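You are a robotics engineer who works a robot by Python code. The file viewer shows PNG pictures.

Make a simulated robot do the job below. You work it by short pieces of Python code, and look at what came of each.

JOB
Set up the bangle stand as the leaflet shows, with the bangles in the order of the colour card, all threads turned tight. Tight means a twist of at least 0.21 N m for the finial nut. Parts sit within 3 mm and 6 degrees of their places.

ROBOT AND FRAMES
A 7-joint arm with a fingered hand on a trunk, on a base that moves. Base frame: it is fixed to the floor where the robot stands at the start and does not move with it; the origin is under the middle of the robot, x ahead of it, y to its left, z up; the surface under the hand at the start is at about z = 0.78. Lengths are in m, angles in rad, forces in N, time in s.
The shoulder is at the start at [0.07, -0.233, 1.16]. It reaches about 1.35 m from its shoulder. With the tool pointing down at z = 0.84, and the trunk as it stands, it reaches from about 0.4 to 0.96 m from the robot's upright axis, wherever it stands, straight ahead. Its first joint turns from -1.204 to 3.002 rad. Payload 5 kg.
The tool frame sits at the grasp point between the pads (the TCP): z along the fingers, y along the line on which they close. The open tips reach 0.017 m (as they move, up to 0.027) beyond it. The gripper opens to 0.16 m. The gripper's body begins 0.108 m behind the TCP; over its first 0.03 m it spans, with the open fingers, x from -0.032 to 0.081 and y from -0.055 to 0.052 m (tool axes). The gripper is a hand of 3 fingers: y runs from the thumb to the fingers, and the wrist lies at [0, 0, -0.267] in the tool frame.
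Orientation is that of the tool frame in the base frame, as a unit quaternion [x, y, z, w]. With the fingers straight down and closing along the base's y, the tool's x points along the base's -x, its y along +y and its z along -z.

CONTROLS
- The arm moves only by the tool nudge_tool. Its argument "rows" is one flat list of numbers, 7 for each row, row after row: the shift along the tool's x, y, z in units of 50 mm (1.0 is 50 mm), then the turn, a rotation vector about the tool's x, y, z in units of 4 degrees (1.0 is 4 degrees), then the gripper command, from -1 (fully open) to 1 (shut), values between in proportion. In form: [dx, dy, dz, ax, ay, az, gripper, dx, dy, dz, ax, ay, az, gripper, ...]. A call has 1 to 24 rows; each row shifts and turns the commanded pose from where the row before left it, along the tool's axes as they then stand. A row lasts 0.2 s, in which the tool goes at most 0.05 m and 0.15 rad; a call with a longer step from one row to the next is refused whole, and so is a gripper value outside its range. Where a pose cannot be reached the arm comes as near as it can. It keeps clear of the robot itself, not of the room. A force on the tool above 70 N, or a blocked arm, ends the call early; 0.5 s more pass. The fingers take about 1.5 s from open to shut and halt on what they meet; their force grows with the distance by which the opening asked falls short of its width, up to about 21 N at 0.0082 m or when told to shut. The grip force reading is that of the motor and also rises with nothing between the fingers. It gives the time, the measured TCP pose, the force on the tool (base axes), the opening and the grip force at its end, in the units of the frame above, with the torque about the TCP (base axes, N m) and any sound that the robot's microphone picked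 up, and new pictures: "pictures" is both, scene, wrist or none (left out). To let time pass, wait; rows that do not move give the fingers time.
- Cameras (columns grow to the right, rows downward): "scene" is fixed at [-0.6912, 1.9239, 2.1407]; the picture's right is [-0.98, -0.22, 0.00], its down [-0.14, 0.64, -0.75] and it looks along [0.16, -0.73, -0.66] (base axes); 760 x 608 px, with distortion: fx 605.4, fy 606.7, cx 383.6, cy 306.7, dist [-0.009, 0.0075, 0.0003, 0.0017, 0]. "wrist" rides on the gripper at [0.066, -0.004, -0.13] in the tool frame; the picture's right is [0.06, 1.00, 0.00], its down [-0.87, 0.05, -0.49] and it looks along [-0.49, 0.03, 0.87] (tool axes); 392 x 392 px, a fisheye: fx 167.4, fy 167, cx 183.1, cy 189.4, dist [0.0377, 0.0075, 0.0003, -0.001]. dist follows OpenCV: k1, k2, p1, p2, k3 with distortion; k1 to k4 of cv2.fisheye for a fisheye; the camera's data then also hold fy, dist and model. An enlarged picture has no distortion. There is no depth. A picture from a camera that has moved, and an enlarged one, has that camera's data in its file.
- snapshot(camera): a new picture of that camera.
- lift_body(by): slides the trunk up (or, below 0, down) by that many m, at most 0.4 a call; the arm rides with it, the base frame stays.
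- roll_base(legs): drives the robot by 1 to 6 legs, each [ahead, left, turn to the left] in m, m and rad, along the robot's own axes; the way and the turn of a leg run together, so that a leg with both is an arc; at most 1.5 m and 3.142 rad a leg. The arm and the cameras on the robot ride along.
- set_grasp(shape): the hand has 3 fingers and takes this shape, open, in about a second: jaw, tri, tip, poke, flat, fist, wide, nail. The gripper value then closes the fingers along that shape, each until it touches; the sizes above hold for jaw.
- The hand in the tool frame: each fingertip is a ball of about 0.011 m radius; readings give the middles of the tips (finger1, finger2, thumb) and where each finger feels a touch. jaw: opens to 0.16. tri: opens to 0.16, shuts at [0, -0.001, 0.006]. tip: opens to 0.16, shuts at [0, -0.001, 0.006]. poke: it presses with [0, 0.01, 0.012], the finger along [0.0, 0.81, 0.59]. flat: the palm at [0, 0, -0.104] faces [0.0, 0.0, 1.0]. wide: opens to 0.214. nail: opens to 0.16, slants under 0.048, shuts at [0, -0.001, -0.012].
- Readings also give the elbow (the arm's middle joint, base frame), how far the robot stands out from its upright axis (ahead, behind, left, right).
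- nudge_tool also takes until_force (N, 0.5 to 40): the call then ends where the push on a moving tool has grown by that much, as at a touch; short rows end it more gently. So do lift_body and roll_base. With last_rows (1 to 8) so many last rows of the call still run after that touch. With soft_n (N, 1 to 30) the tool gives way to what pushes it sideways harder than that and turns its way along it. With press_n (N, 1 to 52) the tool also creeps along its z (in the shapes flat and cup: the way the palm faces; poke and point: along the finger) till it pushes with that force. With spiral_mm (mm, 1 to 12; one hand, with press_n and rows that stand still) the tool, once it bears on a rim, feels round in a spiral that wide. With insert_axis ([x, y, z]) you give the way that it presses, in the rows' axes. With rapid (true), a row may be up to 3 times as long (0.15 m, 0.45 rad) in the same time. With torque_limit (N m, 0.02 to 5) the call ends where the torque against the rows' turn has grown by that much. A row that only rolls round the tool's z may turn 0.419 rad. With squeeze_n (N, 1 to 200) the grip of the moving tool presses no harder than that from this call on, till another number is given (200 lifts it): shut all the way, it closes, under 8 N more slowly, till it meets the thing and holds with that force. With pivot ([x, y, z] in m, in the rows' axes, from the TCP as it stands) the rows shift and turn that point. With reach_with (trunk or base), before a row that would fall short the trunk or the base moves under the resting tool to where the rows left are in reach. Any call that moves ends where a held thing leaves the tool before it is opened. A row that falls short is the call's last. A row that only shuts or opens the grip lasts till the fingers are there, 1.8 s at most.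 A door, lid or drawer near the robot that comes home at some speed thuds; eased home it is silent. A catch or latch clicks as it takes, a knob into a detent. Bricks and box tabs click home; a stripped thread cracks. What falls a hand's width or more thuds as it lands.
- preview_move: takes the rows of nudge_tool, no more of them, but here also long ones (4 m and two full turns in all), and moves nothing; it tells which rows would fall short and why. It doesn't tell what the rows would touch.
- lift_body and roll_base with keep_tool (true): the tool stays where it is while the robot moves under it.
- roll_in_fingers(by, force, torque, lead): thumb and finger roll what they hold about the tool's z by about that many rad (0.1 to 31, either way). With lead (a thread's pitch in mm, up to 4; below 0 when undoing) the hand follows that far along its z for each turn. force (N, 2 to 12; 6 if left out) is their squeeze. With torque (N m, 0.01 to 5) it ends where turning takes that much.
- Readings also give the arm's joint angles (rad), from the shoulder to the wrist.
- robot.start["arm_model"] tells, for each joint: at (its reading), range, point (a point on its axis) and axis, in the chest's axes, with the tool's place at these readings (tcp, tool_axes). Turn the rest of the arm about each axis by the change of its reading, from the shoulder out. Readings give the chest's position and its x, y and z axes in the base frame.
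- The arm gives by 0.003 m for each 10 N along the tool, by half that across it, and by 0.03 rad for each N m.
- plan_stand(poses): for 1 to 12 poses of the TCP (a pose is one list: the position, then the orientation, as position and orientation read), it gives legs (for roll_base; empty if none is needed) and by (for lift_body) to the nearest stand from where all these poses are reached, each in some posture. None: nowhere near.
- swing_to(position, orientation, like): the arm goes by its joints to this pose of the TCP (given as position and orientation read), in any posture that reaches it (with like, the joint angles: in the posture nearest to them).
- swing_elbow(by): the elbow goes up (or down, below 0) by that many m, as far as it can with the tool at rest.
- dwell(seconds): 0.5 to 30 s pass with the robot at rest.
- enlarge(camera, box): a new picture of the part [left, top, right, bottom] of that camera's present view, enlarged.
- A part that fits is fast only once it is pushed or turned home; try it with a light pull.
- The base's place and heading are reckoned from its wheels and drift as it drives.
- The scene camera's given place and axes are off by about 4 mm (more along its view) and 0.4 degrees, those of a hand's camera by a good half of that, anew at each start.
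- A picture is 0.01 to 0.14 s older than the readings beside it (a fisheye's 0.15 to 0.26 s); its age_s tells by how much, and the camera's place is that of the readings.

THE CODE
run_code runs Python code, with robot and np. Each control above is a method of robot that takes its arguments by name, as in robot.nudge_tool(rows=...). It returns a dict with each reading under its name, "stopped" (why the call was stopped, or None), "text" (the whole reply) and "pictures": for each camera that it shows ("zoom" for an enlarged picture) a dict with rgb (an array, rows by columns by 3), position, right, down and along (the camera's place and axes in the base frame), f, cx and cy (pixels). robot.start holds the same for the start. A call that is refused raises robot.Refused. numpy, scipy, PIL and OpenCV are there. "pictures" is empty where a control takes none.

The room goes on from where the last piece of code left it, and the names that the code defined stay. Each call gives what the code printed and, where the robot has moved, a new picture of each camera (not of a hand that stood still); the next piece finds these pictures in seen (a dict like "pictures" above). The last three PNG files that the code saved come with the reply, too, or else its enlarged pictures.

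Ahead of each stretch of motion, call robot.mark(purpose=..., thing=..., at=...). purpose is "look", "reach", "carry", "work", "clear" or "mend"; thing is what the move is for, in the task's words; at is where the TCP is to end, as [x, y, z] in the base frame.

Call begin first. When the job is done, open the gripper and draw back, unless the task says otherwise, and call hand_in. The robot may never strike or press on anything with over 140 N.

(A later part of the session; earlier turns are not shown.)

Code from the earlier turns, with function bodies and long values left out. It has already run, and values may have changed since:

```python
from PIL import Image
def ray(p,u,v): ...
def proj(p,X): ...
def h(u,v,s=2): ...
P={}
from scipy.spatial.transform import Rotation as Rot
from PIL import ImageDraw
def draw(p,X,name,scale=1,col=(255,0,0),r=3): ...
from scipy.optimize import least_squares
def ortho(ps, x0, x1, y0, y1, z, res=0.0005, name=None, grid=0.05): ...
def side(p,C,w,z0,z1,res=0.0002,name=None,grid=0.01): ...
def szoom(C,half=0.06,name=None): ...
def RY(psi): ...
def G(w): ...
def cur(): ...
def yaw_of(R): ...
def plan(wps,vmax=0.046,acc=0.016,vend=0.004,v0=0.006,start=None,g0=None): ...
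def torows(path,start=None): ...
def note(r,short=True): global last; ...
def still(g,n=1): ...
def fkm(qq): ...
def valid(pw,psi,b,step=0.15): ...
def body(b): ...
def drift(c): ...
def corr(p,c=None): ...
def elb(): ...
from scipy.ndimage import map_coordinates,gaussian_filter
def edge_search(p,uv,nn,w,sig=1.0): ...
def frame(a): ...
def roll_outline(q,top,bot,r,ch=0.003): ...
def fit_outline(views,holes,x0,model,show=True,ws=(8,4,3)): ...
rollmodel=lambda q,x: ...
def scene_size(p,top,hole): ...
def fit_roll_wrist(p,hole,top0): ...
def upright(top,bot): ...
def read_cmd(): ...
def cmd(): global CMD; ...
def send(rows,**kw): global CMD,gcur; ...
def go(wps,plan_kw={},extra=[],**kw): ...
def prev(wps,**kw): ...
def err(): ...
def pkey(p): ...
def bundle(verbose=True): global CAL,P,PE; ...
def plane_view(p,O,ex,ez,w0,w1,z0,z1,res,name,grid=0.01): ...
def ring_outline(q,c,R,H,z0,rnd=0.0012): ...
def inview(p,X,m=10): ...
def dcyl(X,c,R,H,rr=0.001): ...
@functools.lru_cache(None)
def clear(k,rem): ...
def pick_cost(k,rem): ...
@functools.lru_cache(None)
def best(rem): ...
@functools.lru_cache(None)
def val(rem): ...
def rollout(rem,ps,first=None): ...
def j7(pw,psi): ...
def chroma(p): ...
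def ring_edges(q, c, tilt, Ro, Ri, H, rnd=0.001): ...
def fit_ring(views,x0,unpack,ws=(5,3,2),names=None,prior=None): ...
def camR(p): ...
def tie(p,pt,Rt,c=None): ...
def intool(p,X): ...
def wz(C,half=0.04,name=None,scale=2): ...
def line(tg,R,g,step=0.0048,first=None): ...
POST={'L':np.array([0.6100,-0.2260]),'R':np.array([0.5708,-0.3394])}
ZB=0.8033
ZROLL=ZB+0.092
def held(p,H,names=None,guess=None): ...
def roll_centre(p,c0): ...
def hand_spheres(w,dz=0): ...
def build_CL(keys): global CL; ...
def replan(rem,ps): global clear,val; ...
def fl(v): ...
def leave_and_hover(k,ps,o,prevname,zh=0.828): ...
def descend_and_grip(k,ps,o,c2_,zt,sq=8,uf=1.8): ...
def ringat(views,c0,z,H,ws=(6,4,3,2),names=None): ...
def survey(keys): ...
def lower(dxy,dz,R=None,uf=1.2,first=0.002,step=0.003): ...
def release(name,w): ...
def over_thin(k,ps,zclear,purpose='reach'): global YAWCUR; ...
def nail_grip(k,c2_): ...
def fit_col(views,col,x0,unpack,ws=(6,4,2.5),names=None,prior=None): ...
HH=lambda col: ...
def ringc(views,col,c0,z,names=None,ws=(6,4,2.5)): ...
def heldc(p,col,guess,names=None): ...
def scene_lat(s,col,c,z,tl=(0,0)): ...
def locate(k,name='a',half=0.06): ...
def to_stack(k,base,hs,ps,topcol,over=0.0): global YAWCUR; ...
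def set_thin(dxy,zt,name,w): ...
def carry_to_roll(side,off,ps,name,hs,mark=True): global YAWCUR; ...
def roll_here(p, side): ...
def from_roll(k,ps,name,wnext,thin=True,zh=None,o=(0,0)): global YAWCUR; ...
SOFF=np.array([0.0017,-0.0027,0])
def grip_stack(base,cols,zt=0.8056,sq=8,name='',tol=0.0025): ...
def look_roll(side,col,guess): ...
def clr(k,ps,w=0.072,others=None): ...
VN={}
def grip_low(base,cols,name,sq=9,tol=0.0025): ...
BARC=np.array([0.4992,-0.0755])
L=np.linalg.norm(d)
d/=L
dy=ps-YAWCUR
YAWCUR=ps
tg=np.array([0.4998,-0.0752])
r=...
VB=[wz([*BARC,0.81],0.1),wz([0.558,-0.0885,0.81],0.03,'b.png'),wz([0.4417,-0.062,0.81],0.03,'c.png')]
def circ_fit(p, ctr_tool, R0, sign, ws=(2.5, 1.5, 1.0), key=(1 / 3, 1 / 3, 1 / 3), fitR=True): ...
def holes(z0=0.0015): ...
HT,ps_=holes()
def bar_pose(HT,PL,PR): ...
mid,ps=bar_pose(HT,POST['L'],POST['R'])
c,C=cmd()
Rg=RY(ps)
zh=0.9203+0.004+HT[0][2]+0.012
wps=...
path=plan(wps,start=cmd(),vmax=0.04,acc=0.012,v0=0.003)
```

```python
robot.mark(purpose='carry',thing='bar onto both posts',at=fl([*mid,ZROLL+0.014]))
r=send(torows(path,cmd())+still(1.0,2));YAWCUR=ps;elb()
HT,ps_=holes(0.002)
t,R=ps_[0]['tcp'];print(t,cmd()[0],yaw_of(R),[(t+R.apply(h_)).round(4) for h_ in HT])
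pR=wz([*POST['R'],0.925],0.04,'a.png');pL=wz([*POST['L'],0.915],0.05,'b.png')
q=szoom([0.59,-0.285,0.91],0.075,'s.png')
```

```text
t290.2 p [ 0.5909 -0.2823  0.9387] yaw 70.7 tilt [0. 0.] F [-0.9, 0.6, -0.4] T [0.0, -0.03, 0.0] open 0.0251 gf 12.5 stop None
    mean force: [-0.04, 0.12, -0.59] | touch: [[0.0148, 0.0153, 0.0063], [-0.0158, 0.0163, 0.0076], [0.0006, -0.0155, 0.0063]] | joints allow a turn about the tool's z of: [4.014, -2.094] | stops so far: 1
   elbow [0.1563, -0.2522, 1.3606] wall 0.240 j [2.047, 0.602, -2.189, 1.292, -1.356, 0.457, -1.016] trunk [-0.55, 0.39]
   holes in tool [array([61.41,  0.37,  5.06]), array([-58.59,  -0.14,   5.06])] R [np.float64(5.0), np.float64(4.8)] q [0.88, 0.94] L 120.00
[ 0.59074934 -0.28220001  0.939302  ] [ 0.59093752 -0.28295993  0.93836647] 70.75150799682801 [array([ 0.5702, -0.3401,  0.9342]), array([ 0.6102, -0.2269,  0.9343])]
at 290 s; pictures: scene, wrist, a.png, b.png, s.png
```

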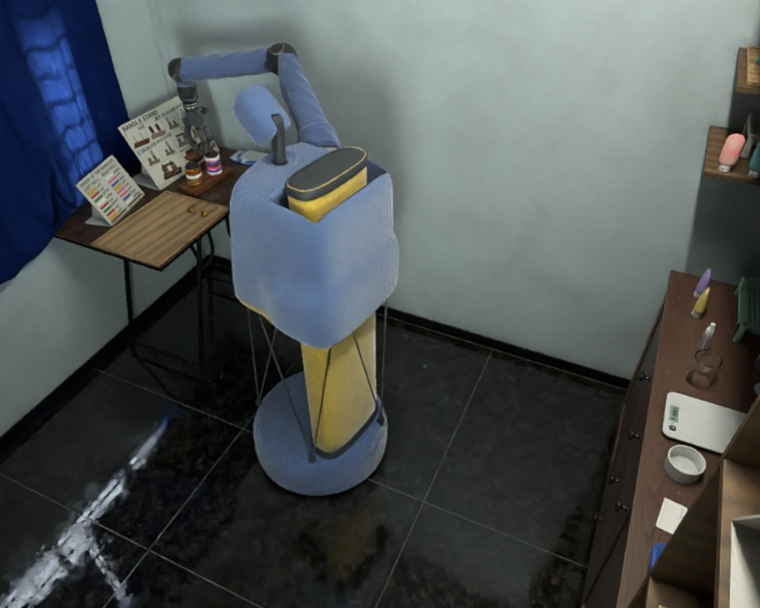

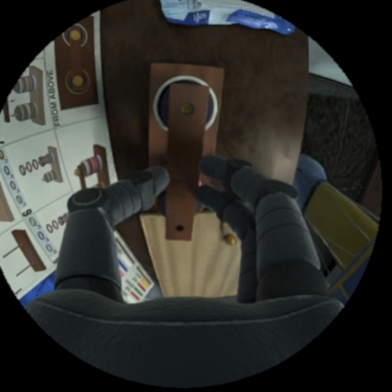

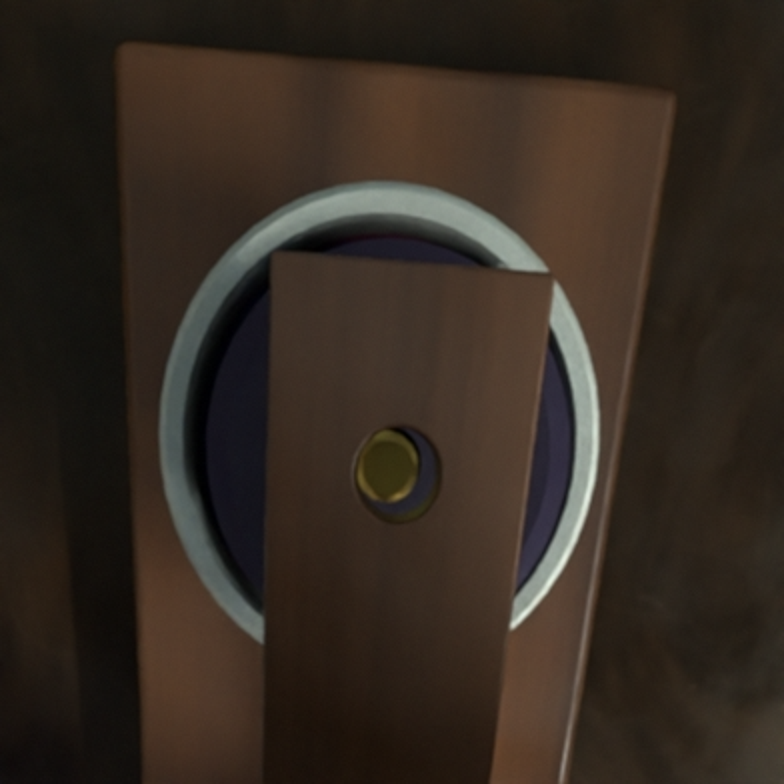

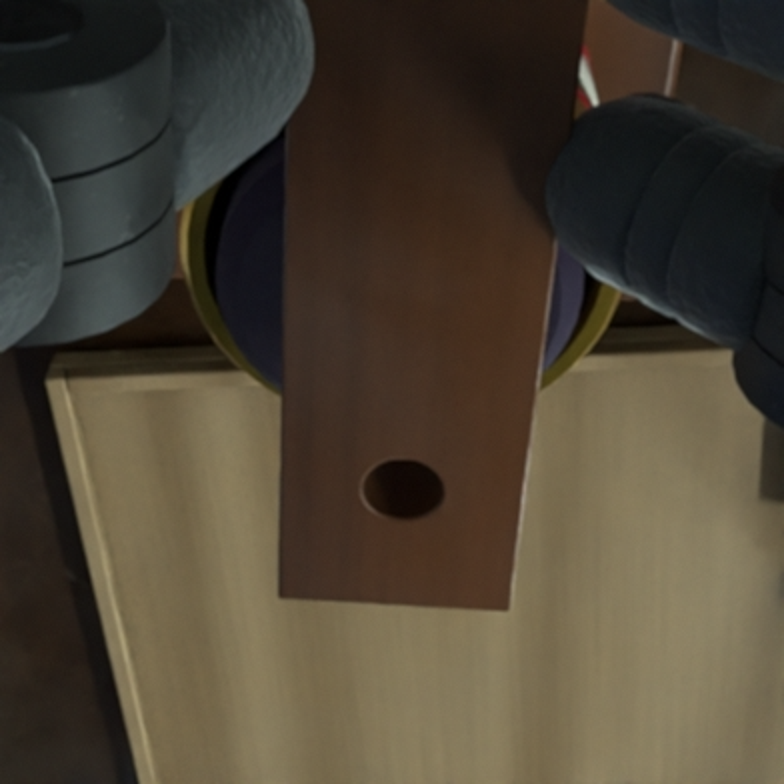

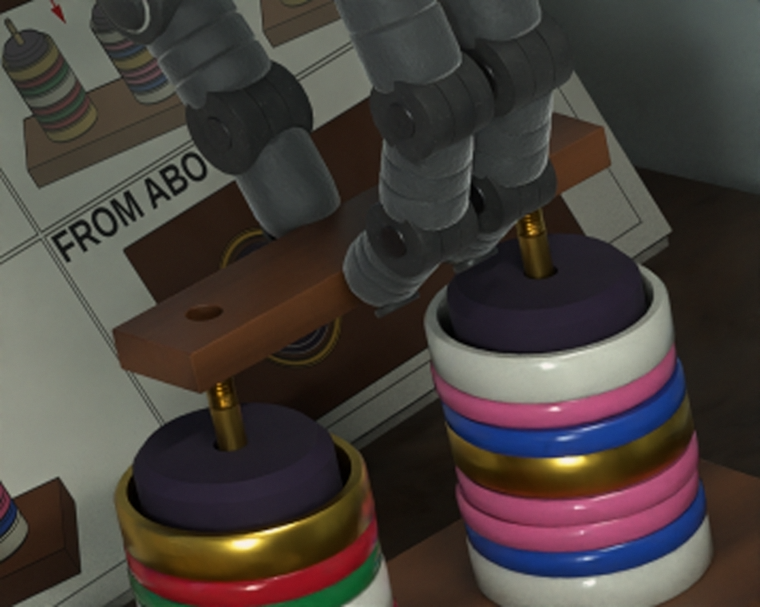

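```python
def tray_(p,u,v):
    o,d=ray(corr(p),*h(u,v));t,R=p['tcp'];return R.inv().apply(o-t),R.inv().apply(d)
def at_z(p,u,v,z):
    o,d=tray_(p,u,v);return o+d*(z-o[2])/d[2]
def depth(p,a,b,W):
    z=0.002
    for i in range(4):
        A,B_=at_z(p,*a,z),at_z(p,*b,z);z=-0.13+(z+0.13)*W/np.linalg.norm(A-B_)
    return (A*1e3).round(1),(B_*1e3).round(1)
print('before +x',depth(VB[1],(233,149),(594,178),0.030),' -x',depth(VB[2],(202,532),(557,548),0.030))
print('now +x',depth(pR,(272,252),(553,273),0.030),' -x',depth(pL,(279,597),(511,610),0.030))
t,R=pR['tcp'];zt=t[2]-0.9203
print('post R in tool',at_z(pR,388,466,zt)*1e3,'hole',at_z(pR,397,473,0.003)*1e3,at_z(pR,397,473,0.005)*1e3)
print('POST in tool',intool(pR,np.array([*POST['R'],0.9203]))*1e3,intool(pR,np.array([*POST['L'],0.9203]))*1e3)
zr=t[2]-ZROLL+0.004
print('roll L edges',at_z(pL,216,262,zr)*1e3,at_z(pL,585,280,zr)*1e3)
zg=t[2]-0.884
print('gold edges',at_z(pL,181,232,zg)*1e3,at_z(pL,620,290,zg)*1e3)
print('roll R edges',at_z(pR,206,445,zr)*1e3,at_z(pR,573,455,zr)*1e3)
print('base edges R',[(at_z(pR,*u,t[2]-ZB)*1e3).round(1) for u in ((117,48),(142,780),(676,93),(576,780))])
qq=corr(q)
draw(qq,np.vstack([[t+R.apply(h_) for h_ in HT],[[*POST[s],0.9203] for s in 'LR'],[[*POST[s],ZROLL] for s in 'LR']]),'c.png',1,r=3)
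```

```text
before +x (array([ 81.5, -14.8,   3.1]), array([81.4, 15.2,  3.1]))  -x (array([-78. , -15.2,   2.1]), array([-78.1,  14.8,   2.1]))
now +x (array([ 81.5, -14.5,   7.3]), array([81.6, 15.5,  7.3]))  -x (array([-78.8, -15.1,   6.1]), array([-79.4,  14.9,   6.1]))
post R in tool [61.8605769  -0.48156574 19.00200189] hole [61.75624926  0.15825215  3.        ] [61.68090715  0.22639368  5.        ]
POST in tool [62.41594134 -0.22628666 18.98340505] [-58.15204971  -0.91779893  19.02006374]
roll L edges [-56.13150149 -28.21557583  48.00200189] [-56.10033957  25.72542686  48.00200189]
gold edges [-56.05988021 -34.35235878  55.30200189] [-62.67275425  32.52626063  55.30200189]
roll R edges [ 61.98242105 -26.84193361  48.00200189] [64.06721631 27.67406118 48.00200189]
base edges R [array([125.2, -54.1, 136. ]), array([-17.2, -55.2, 136. ]), array([125.4,  53.6, 136. ]), array([-10.4,  56.1, 136. ])]
at 290 s; pictures: c.png
```

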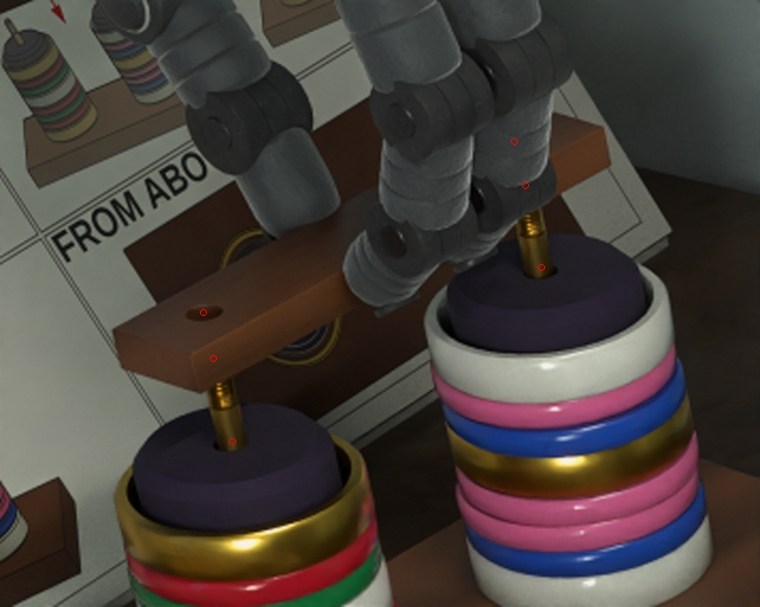

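```python
c,C=cmd()
zs=[c[2]-0.0005,c[2]-0.002,c[2]-0.0045]+list(np.linspace(c[2]-0.008,0.9095,6))
r=send(torows([(np.array([c[0]+0.0006,c[1]-0.0004,z]),C,1.0) for z in zs],cmd()),until_force=2.5)
q=szoom([0.59,-0.285,0.90],0.075,'s.png');pR=wz([*POST['R'],0.91],0.04,'a.png');pL=wz([*POST['L'],0.91],0.04,'b.png')
```

```text
t292.9 p [ 0.5908 -0.2843  0.9121] yaw 70.7 tilt [ 0.16 -0.03] F [0.2, 0.1, 0.4] T [-0.03, -0.01, -0.01] open 0.0251 gf 11.7 stop stopped in row 9: the force on the tool changed by as much as was asked; the commanded pose now lies on the row's line, as far along as the tool got
    touch: [[0.0147, 0.0152, 0.0058], [-0.0149, 0.015, 0.007], [0.0003, -0.0149, 0.0061]] | joints allow a turn about the tool's z of: [4.014, -2.094] | stops so far: 1 | stopped in row 9: the force on the tool changed by as much as was asked; the commanded pose now lies on the row's line, as far along as the tool got
at 293 s; pictures: scene, wrist, s.png, a.png, b.png
```

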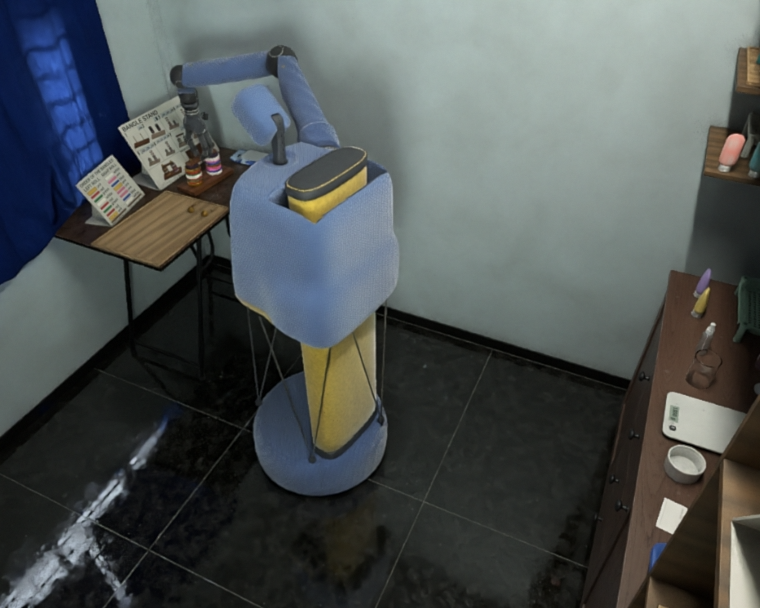

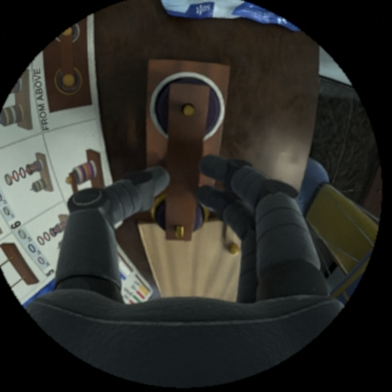

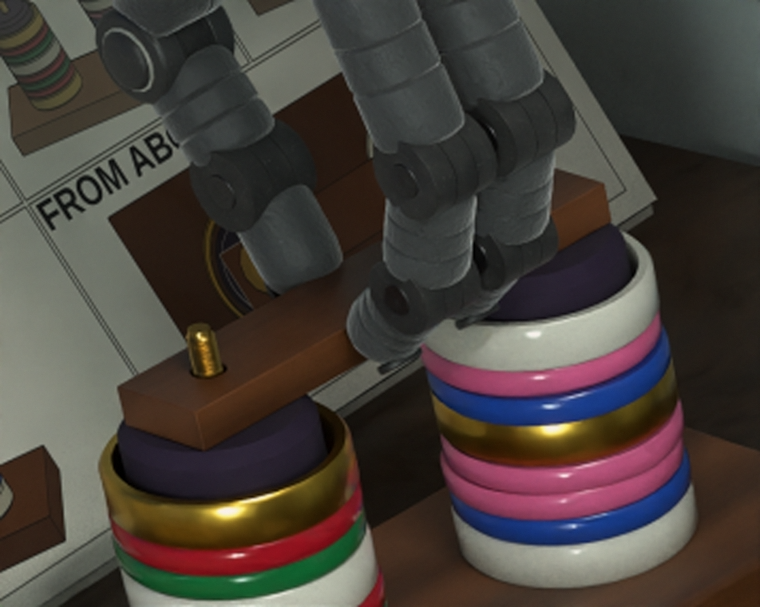

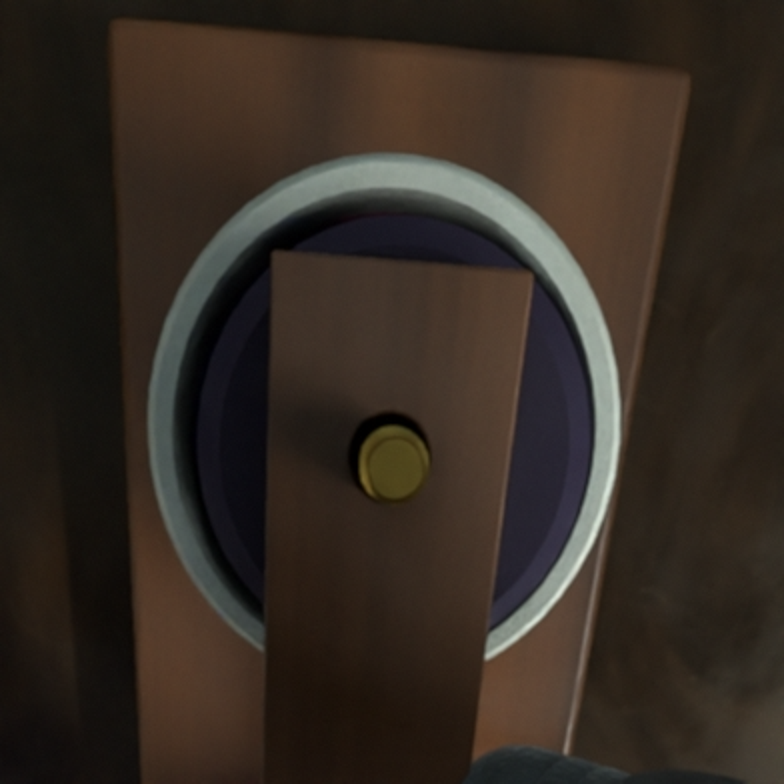

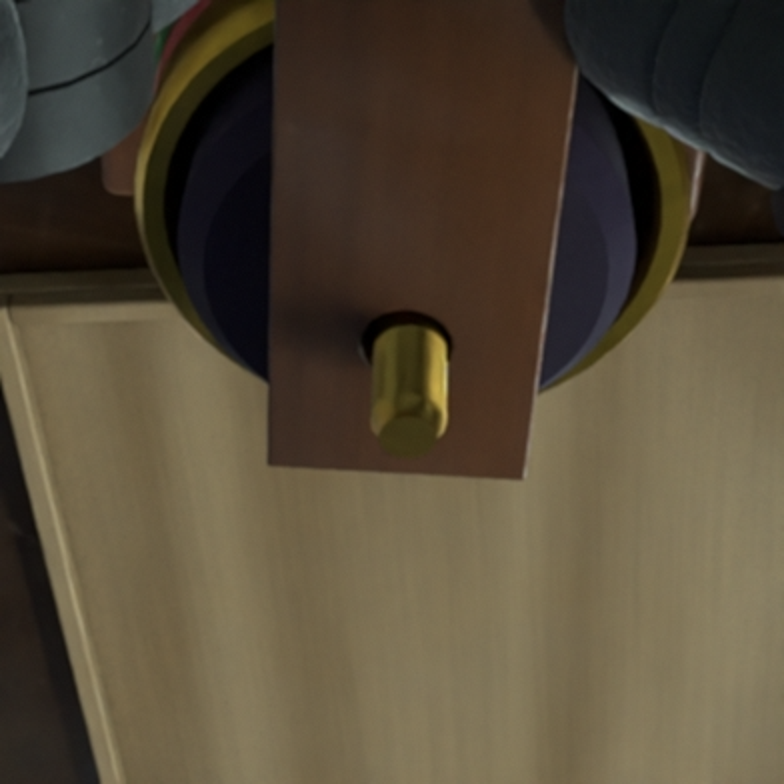

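```python
from scipy.spatial import ConvexHull
def nutpts(x):
    a=x[6]*100+np.arange(12)*np.pi/6;E=np.c_[np.cos(a),np.sin(a),0*a]
    return np.vstack([np.array([x[0],x[1],x[2]])+E*x[5],np.array([x[0],x[1],x[3]])+E*x[5],np.array([x[0],x[1],x[4]])+E*0.001])
def nutmodel(q,x):
    uv=proj(q,nutpts(x));H_=ConvexHull(uv);return uv[H_.vertices],H_.equations
SN={k:szoom([*P['nut_'+k][:2],0.80],0.03) for k in ('far','near')}
def shifted(p):
    q=dict(p);q['position']=np.array(p['position'])-SOFF;return q
best=None
for ph in (0,0.0017,0.0035):
    x=fit_outline([VN['far1'],VN['far3'],VN['far2'],VN['far4']],[],[0.5405,-0.0255,0.790,0.802,0.8125,0.0138,ph],nutmodel,show=False,ws=(12,6,3))
    print((x*1e3).round(1),np.degrees(x[6]*100)%30)
x=fit_outline([VN['far1'],VN['far3'],shifted(SN['far']),VN['far2'],VN['far4']],[],x,nutmodel,ws=(8,4,3));print((x*1e3).round(1),np.degrees(x[6]*100)%30);NF=x
```

```text
[541.5 -27.6 802.3 802.3 735.4  13.9   3. ] 16.91694165641822
[541.5 -27.6 802.5 802.5 441.2  13.9   2.9] 16.89376469323006
[541.4 -27.6 802.1 802.1 758.2  13.9   3. ] 17.168106606961302
[541.3 -27.6 801.7 801.7 758.3  13.9   3. ] 17.10660176448529
at 293 s; pictures: a.png, b.png, c.png
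```

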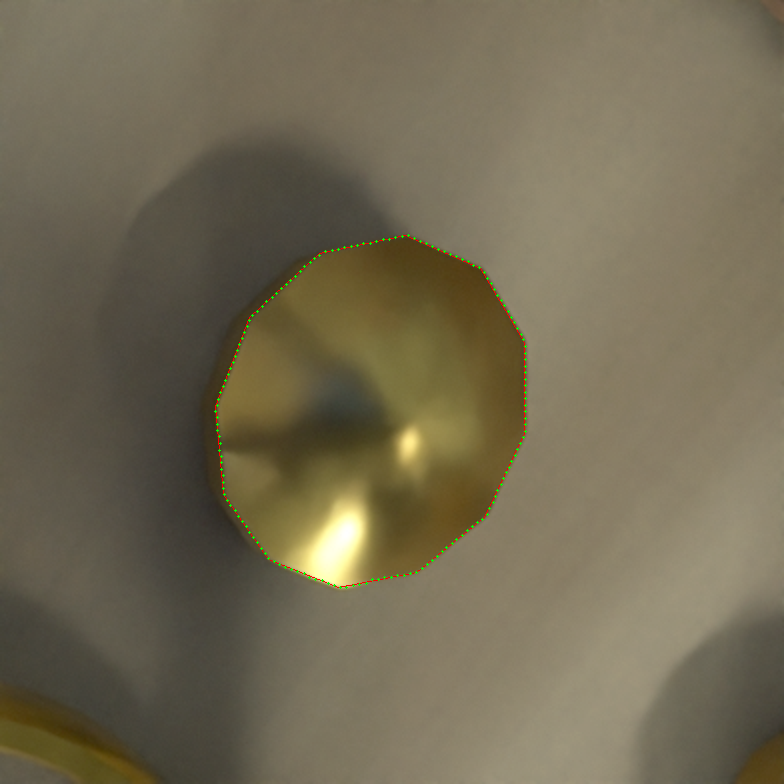

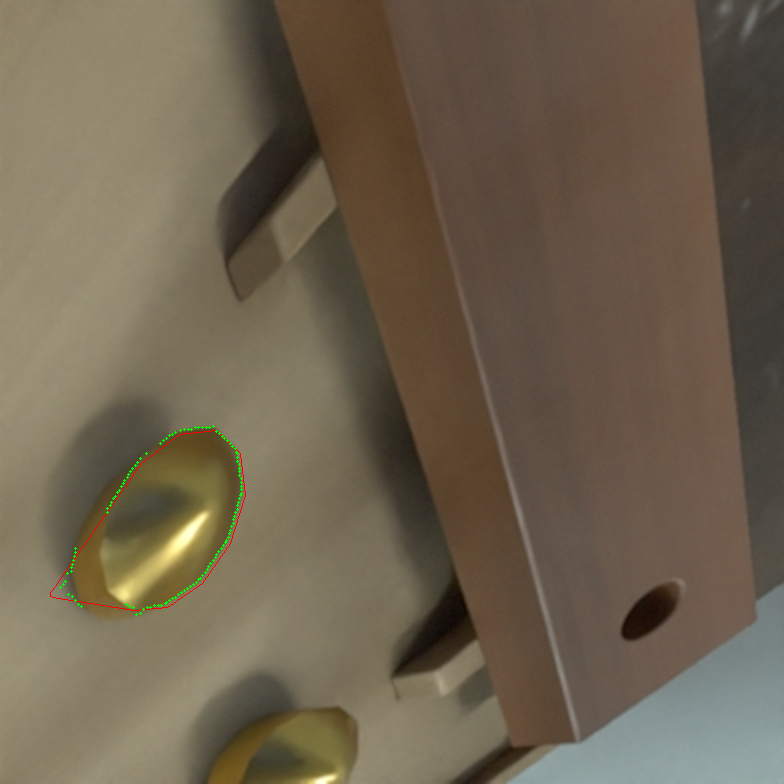

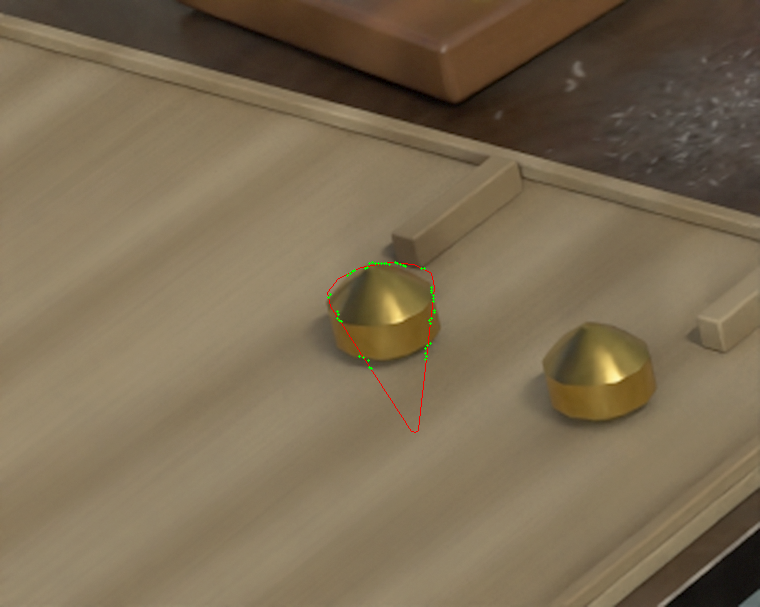

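```python
ims=[]
VN['near5']=wz([*P['nut_near'][:2],0.80],0.04);VN['far5']=wz([*P['nut_far'][:2],0.80],0.04)
for p,C_ in ((VN['far3'],[0.5415,-0.0276]),(VN['near3'],[0.473,-0.011]),(VN['near2'],[0.473,-0.011]),(shifted(SN['far']),[0.5415,-0.0276]),(VN['near5'],[0.473,-0.011]),(VN['far4'],[0.5415,-0.0276])):
    im,e=side(p,C_,0.024,0.765,0.835,res=0.00016);ims.append(im);q_=corr(p);d=np.array([*C_,0.8])-q_['position'];print(np.degrees(np.arctan2(-d[2],np.linalg.norm(d[:2]))).round(1))
W_=sum(i.width for i in ims[:3]);M_=Image.new('RGB',(W_,ims[0].height*2))
for i,im in enumerate(ims): M_.paste(im,((i%3)*ims[0].width,(i//3)*ims[0].height))
M_.save('a.png')
q=szoom([0.745,-0.28,0.84],0.09,'s.png')
```

```text
54.2
45.0
51.3
30.1
34.6
68.6
at 293 s; pictures: a.png, s.png
```

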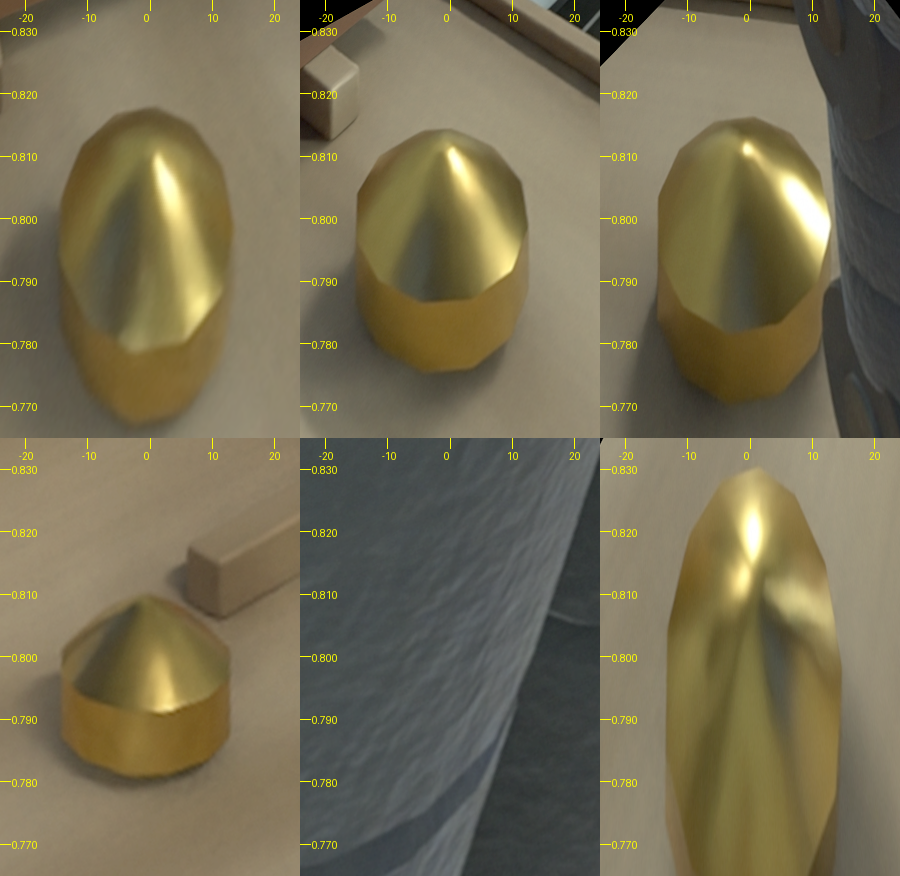

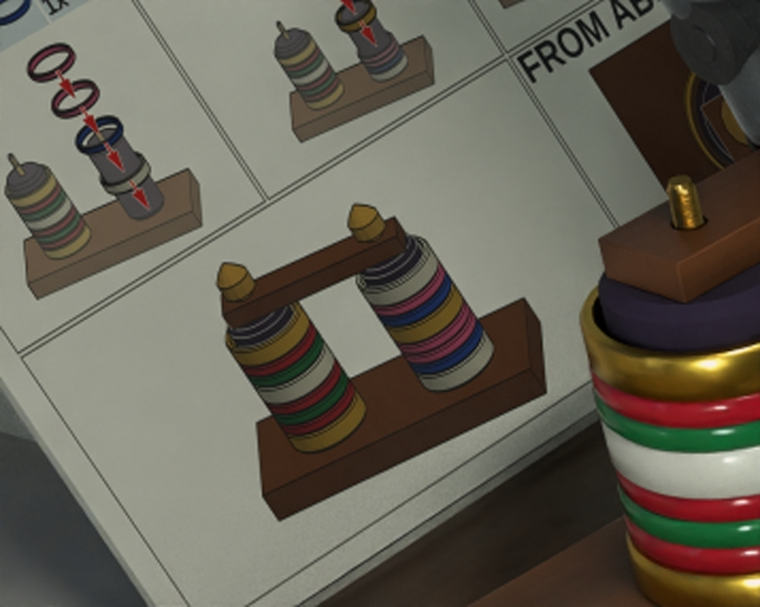

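```python
c,C=cmd();robot.mark(purpose='clear',thing='bar',at=fl([c[0],c[1],0.95]))
r=robot.set_grasp(shape='tip');gcur=-1.0;note(r);print(r['fingertips'])
q=szoom([0.59,-0.285,0.90],0.1,'s.png')
```

```text
t293.8 p [ 0.5909 -0.2841  0.912 ] yaw 70.7 tilt [0. 0.] F [0.5, -0.5, 0.4] T [-0.01, -0.02, -0.02] open 0.1492 gf 0.1 stop None
    stops so far: 1
[[0.0148, 0.0846, 0.0087], [-0.0145, 0.0823, 0.0085], [-0.0005, -0.0887, 0.0061]]
at 294 s; pictures: scene, wrist, s.png
```

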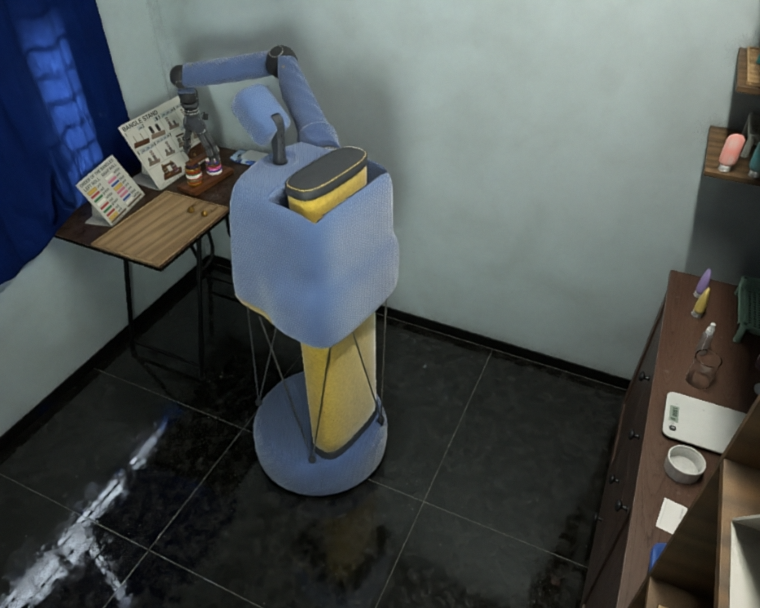

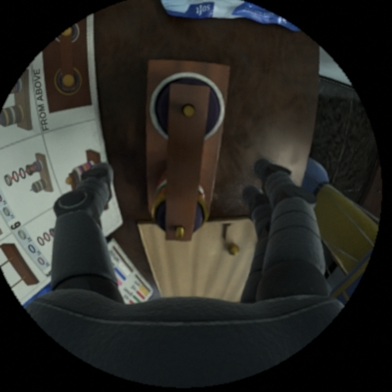

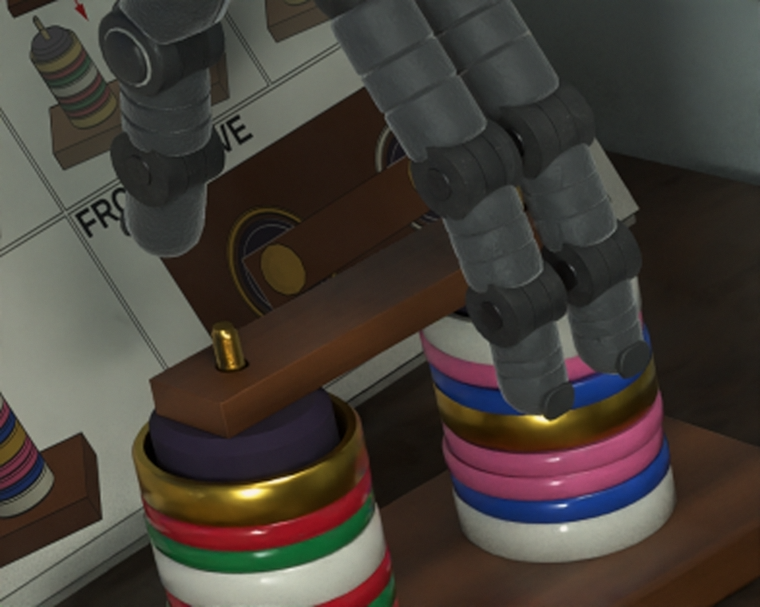

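```python
NUT={'near':np.array([0.4728,-0.0110]),'far':np.array([0.5415,-0.0272])}
def over_nut(k,ps,ztop,w=0.040):
    global YAWCUR
    c,C=cmd();Rg=RY(ps);tg=np.array([*NUT[k],0.805])
    robot.mark(purpose='reach',thing='finial nut',at=fl(tg))
    d=tg[:2]-c[:2];L=np.linalg.norm(d);d/=L;toL=max(np.dot(POST['L']-c[:2],d),0)
    wps=[dict(p=[c[0],c[1],ztop],R=C,r=0.02),dict(p=[*(c[:2]+d*(toL+0.075)),ztop-0.004],R=Rg,r=0.04,g=G(w)),dict(p=[*(tg[:2]-d*0.008),0.878],R=Rg,r=0.035),dict(p=[tg[0],tg[1],0.832])]
    r=go(wps,extra=still(G(w),2));YAWCUR=ps;elb();print(r['fingertips']);return r
r=over_nut('near',70.5,0.964)
p=wz([*NUT['near'],0.80],0.05,'a.png');q=szoom([*NUT['near'],0.82],0.07,'s.png')
```

```text
t296.9 p [ 0.472  -0.0124  0.8324] yaw 70.7 tilt [0. 0.] F [0.2, -0.7, 0.2] T [0.01, 0.03, -0.03] open 0.0407 gf 0.1 stop None
    mean force: [0.06, -0.11, -0.21] | joints allow a turn about the tool's z of: [3.316, -2.793] | stops so far: 1
   elbow [0.1552, -0.2613, 1.343] wall 0.231 j [2.004, 0.621, -2.1, 1.983, -1.192, 0.209, -0.326] trunk [-0.551, 0.389]
[[0.0149, 0.029, 0.0066], [-0.0148, 0.0306, 0.0057], [-0.0005, -0.0317, 0.0056]]
at 297 s; pictures: scene, wrist, a.png, s.png
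```

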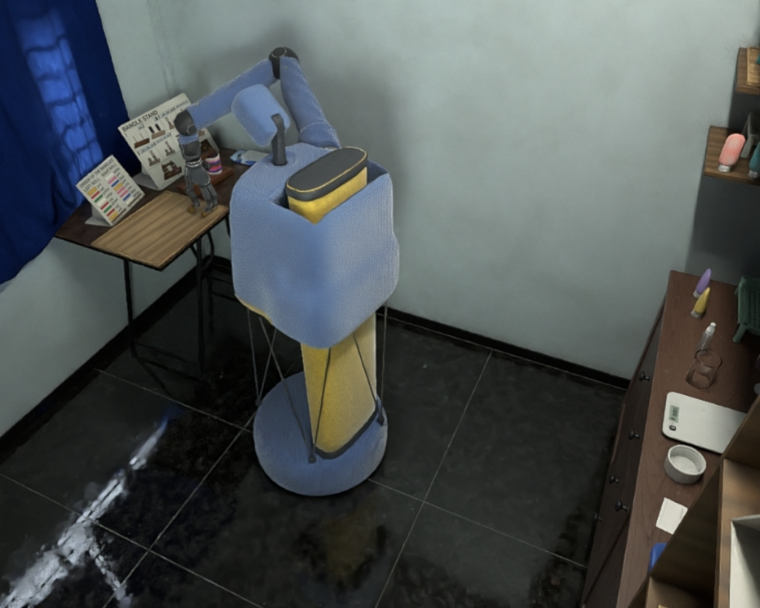

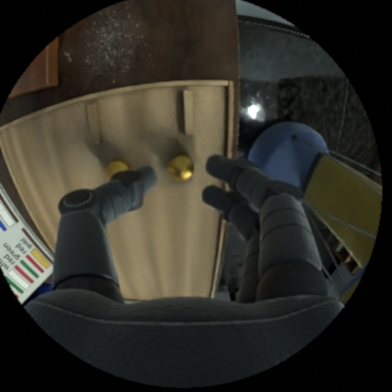

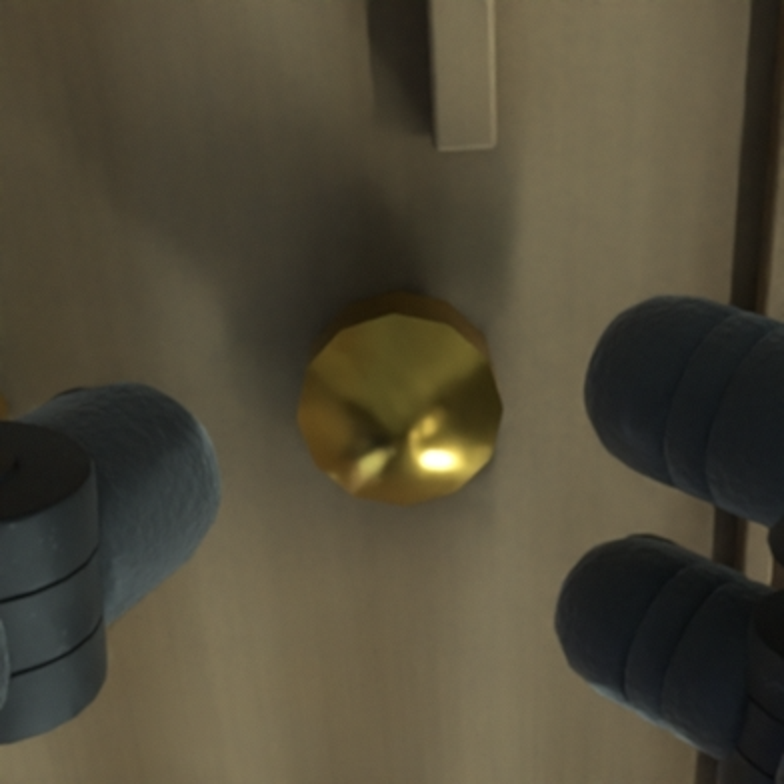

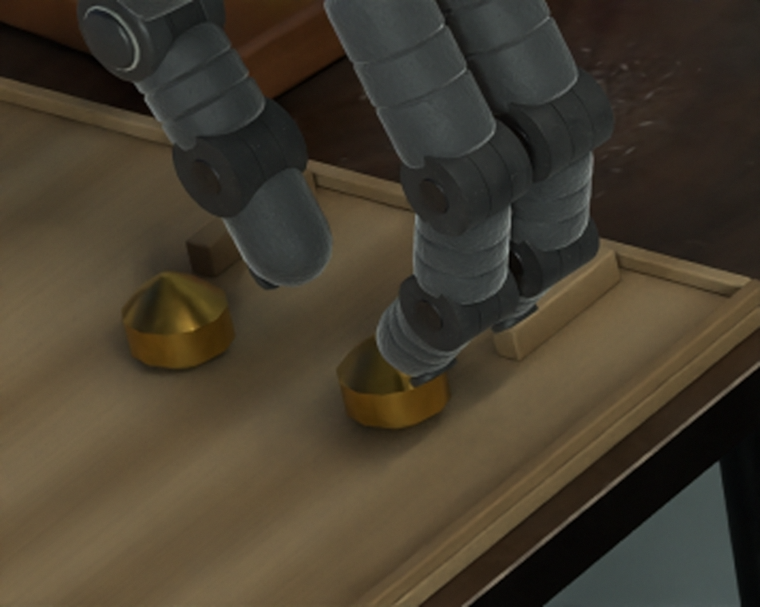

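```python
def rim_fit(p,c0,R0=0.0139,name='a.png',freez=True,ws=(2.5,1.5,0.8),tilt=False):
    # 12-sided top rim of the nut; c0 in the base frame
    q=corr(p);im=gaussian_filter(np.sqrt(p['rgb'].astype(float)),(0.7,0.7,0))
    def pts(x):
        a=x[3]*100+np.arange(13)*np.pi/6;V=np.c_[np.cos(a),np.sin(a),0*a]*R0;f=np.array([.2,.35,.5,.65,.8])
        Q=(V[:-1,None]*(1-f)[None,:,None]+V[1:,None]*f[None,:,None]).reshape(-1,3);am=np.repeat(a[:-1]+np.pi/12,5);N=np.c_[np.cos(am),np.sin(am),0*am]
        Tl=Rot.from_rotvec([x[4]*20,x[5]*20,0]);Q=Tl.apply(Q);N=Tl.apply(N)
        uv=proj(q,x[:3]+Q);t_=proj(q,x[:3]+Q+np.cross([0,0,1],N)*1e-4)-uv;t_/=np.linalg.norm(t_,axis=1)[:,None];return uv,np.c_[t_[:,1],-t_[:,0]]
    px=q['f']/np.linalg.norm(np.array(c0)-q['position'])/1e3;out=[]
    for ph in np.radians([0,7.5,15,22.5])/100:
        x=np.array([*c0,ph,0,0])
        for w in ws:
            uv,nn=pts(x);s=np.arange(-w*px,w*px+.01,0.25);U=uv[:,None]+s[None,:,None]*nn[:,None]
            V=np.stack([map_coordinates(im[...,c],[U[...,1],U[...,0]],order=1,mode='nearest') for c in range(3)],-1)
            g=np.linalg.norm(np.gradient(V,axis=1),axis=2);i=g.argmax(1);e=uv+s[i,None]*nn;ok=(i>0)&(i<len(s)-1)
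            def res(x):
                uv,nn=pts(x);return np.r_[(((e-uv)*nn).sum(1)/px)[ok],(x[2]-c0[2])*(60 if freez else 1e4),x[4:]*(100 if tilt else 1e5)]
            s_=least_squares(res,x,loss='cauchy',f_scale=0.15,x_scale=1e-3,max_nfev=30);x=s_.x
        out.append(((np.abs(s_.fun[:-3])<0.15).sum()/60,x))
    ql,x=max(out,key=lambda o:o[0])
    if name:
        im_=Image.fromarray((255*(q['rgb']/255.)**.7).astype(np.uint8));im_=im_.resize((im_.width*2,im_.height*2),Image.BICUBIC);d=ImageDraw.Draw(im_)
        for u,v in (pts(x)[0]+.5)*2-.5: d.ellipse([u-1,v-1,u+1,v+1],fill=(0,255,255))
        im_.save(name)
    print('   rim',x[:3].round(4),'in tool',(intool(p,x[:3])*1e3).round(1),'phase %.1f'%(np.degrees(x[3]*100)%30),'tilt',np.degrees(x[4:]*20).round(1),'q %.2f'%ql)
    return x
p=wz([*NUT['near'],0.80],0.03)
x=rim_fit(p,[*NUT['near'],0.801]);x2=rim_fit(p,[*NUT['near'],0.801],freez=False,name=None);print(p['tcp'][0]-cmd()[0])
```

```text
rim [ 0.4731 -0.0125  0.8028] in tool [ 0.6 -1.6 29.4] phase 17.5 tilt [0. 0.] q 1.00
   rim [ 0.4734 -0.0118  0.801 ] in tool [-0.1 -1.6 31.2] phase 20.7 tilt [ 0. -0.] q 0.77
[-0.00095986 -0.00038833  0.00024677]
at 297 s; pictures: a.png
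```

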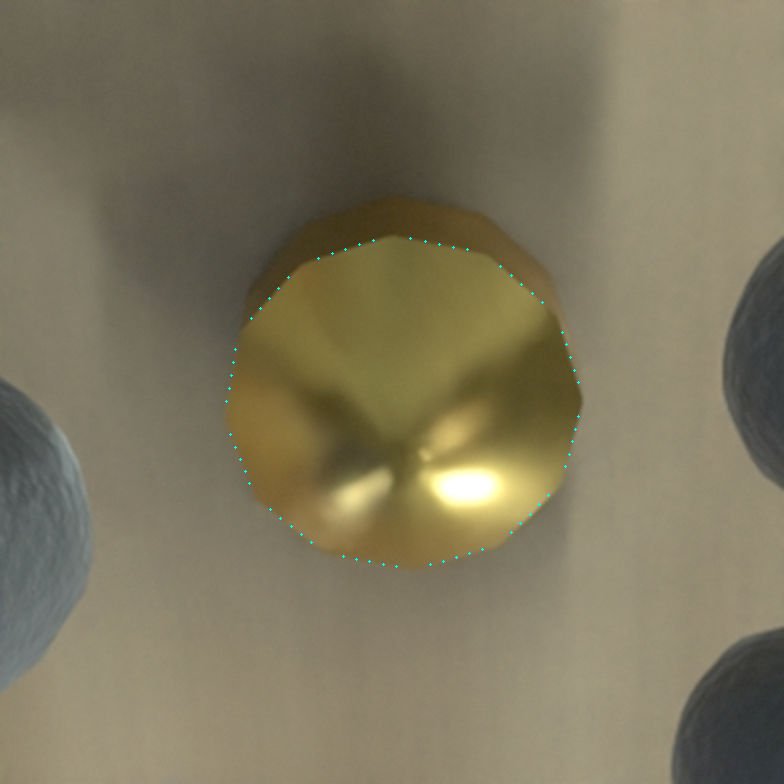

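```python
def grip_nut(ctr,e,sq=8):
    c,C=cmd();tg=np.array([*ctr,0.804])+C.apply([0,-0.0008,0])-0.5*np.array([e[0],e[1],0])
    zs=list(np.linspace(c[2]-0.004,0.8075,int(np.ceil((c[2]-0.004-0.8075)/0.0048))+1))+[0.805,0.8033,0.802,0.8008]
    r=send(torows([(np.array([tg[0],tg[1],z]),C,gcur) for z in zs],cmd()),until_force=1.6)
    if r['position'][2]>0.8075: print('STOPPED HIGH');return None
    r=send(still(1.0),squeeze_n=sq);print(r['fingertips']);return r
NUT['near']=np.array([0.4733,-0.0121])
r=grip_nut(NUT['near'],p['tcp'][0]-cmd()[0])
p=wz([*NUT['near'],0.80],0.03);x=rim_fit(p,[*NUT['near'],0.802],R0=0.014,tilt=True);q=szoom([*NUT['near'],0.81],0.05,'s.png')
```

```text
t299.4 p [ 0.4746 -0.0126  0.8046] yaw 70.7 tilt [0. 0.] F [-0.5, 0.0, 1.2] T [0.03, 0.0, -0.02] open 0.0402 gf 0.1 stop stopped in row 10: the force on the tool changed by as much as was asked; the commanded pose now lies on the row's line, as far along as the tool got
    touch: [[0.016, 0.0288, 0.0174], -, [0.0, -0.0349, 0.018]] | joints allow a turn about the tool's z of: [3.316, -2.793] | stops so far: 1 | stopped in row 10: the force on the tool changed by as much as was asked; the commanded pose now lies on the row's line, as far along as the tool got
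t300.1 p [ 0.4749 -0.0127  0.8047] yaw 70.7 tilt [ 0.16 -0.03] F [-0.1, 0.3, 1.3] T [-0.03, -0.05, 0.01] open 0.0277 gf 0.1 stop None
    mean force: [0.27, 0.4, 1.74] | touch: [-, -, [-0.0002, -0.0282, 0.0189]] | joints allow a turn about the tool's z of: [3.316, -2.793] | stops so far: 1
[[0.015, 0.024, 0.0062], [-0.0145, 0.0241, 0.0054], [0.0006, -0.0246, 0.005]]
   rim [ 0.4727 -0.0122  0.8012] in tool [-0.   1.4  3.4] phase 17.4 tilt [0.4 0.1] q 0.97
at 300 s; pictures: scene, wrist, a.png, s.png
```

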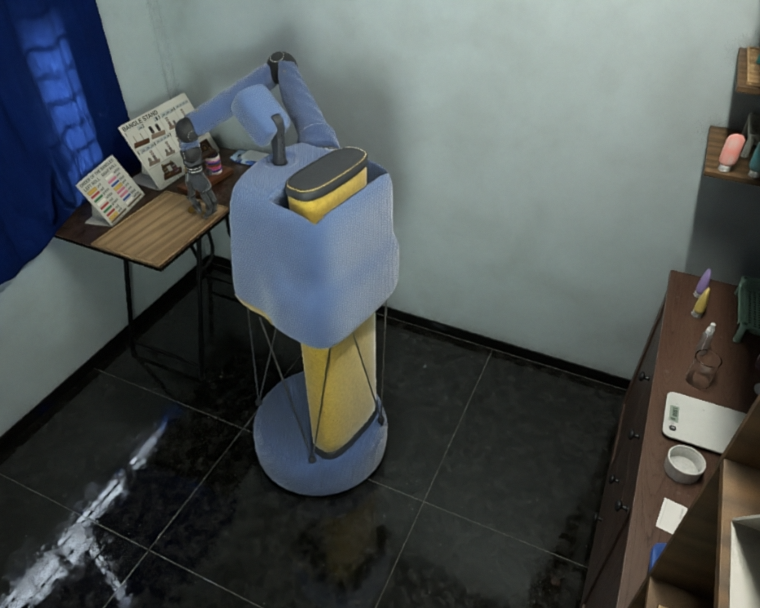

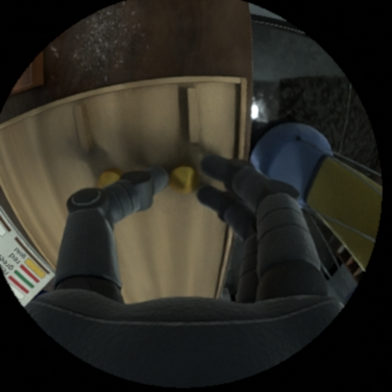

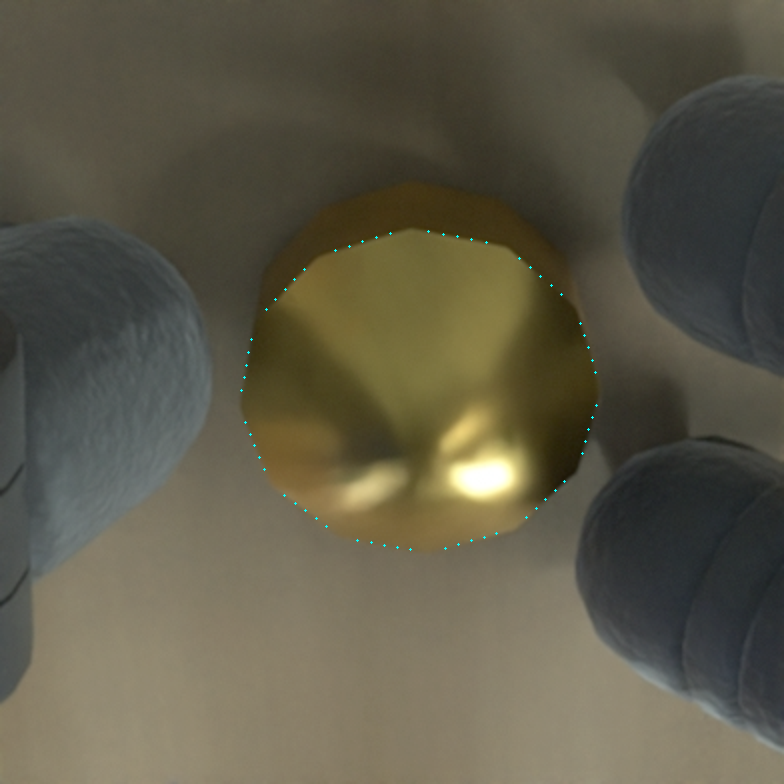

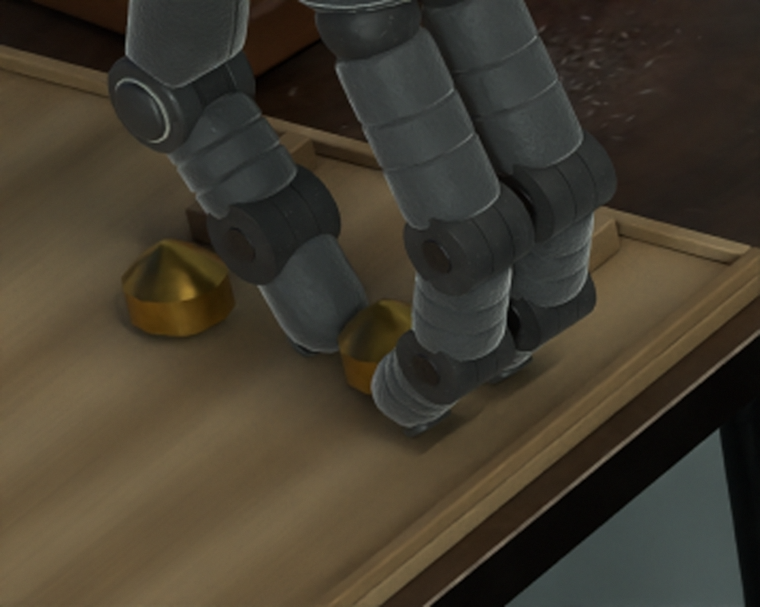

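```python
r=send(still(1.0,2));print(r['fingertips'])
p=wz([*NUT['near'],0.80],0.03);x=rim_fit(p,[*NUT['near'],0.802],R0=0.014,tilt=True);q=szoom([*NUT['near'],0.81],0.05,'s.png')
```

```text
t301.1 p [ 0.4749 -0.0128  0.8047] yaw 70.7 tilt [ 0.16 -0.03] F [-0.1, 0.6, 0.5] T [-0.01, -0.05, 0.01] open 0.0183 gf 7.9 stop None
    mean force: [0.73, 0.59, 2.03] | touch: [[0.0099, 0.0125, 0.005], [-0.0083, 0.0153, 0.0071], [-0.0006, -0.0119, 0.0059]] | joints allow a turn about the tool's z of: [3.316, -2.793] | stops so far: 1
[[0.015, 0.019, 0.0066], [-0.0148, 0.0211, 0.0064], [0.0002, -0.0196, 0.0046]]
   rim [ 0.4708 -0.0114  0.8008] in tool [-0.2  3.5  3.8] phase 18.3 tilt [ 0.2 -1.8] q 0.70
at 301 s; pictures: scene, wrist, a.png, s.png
```

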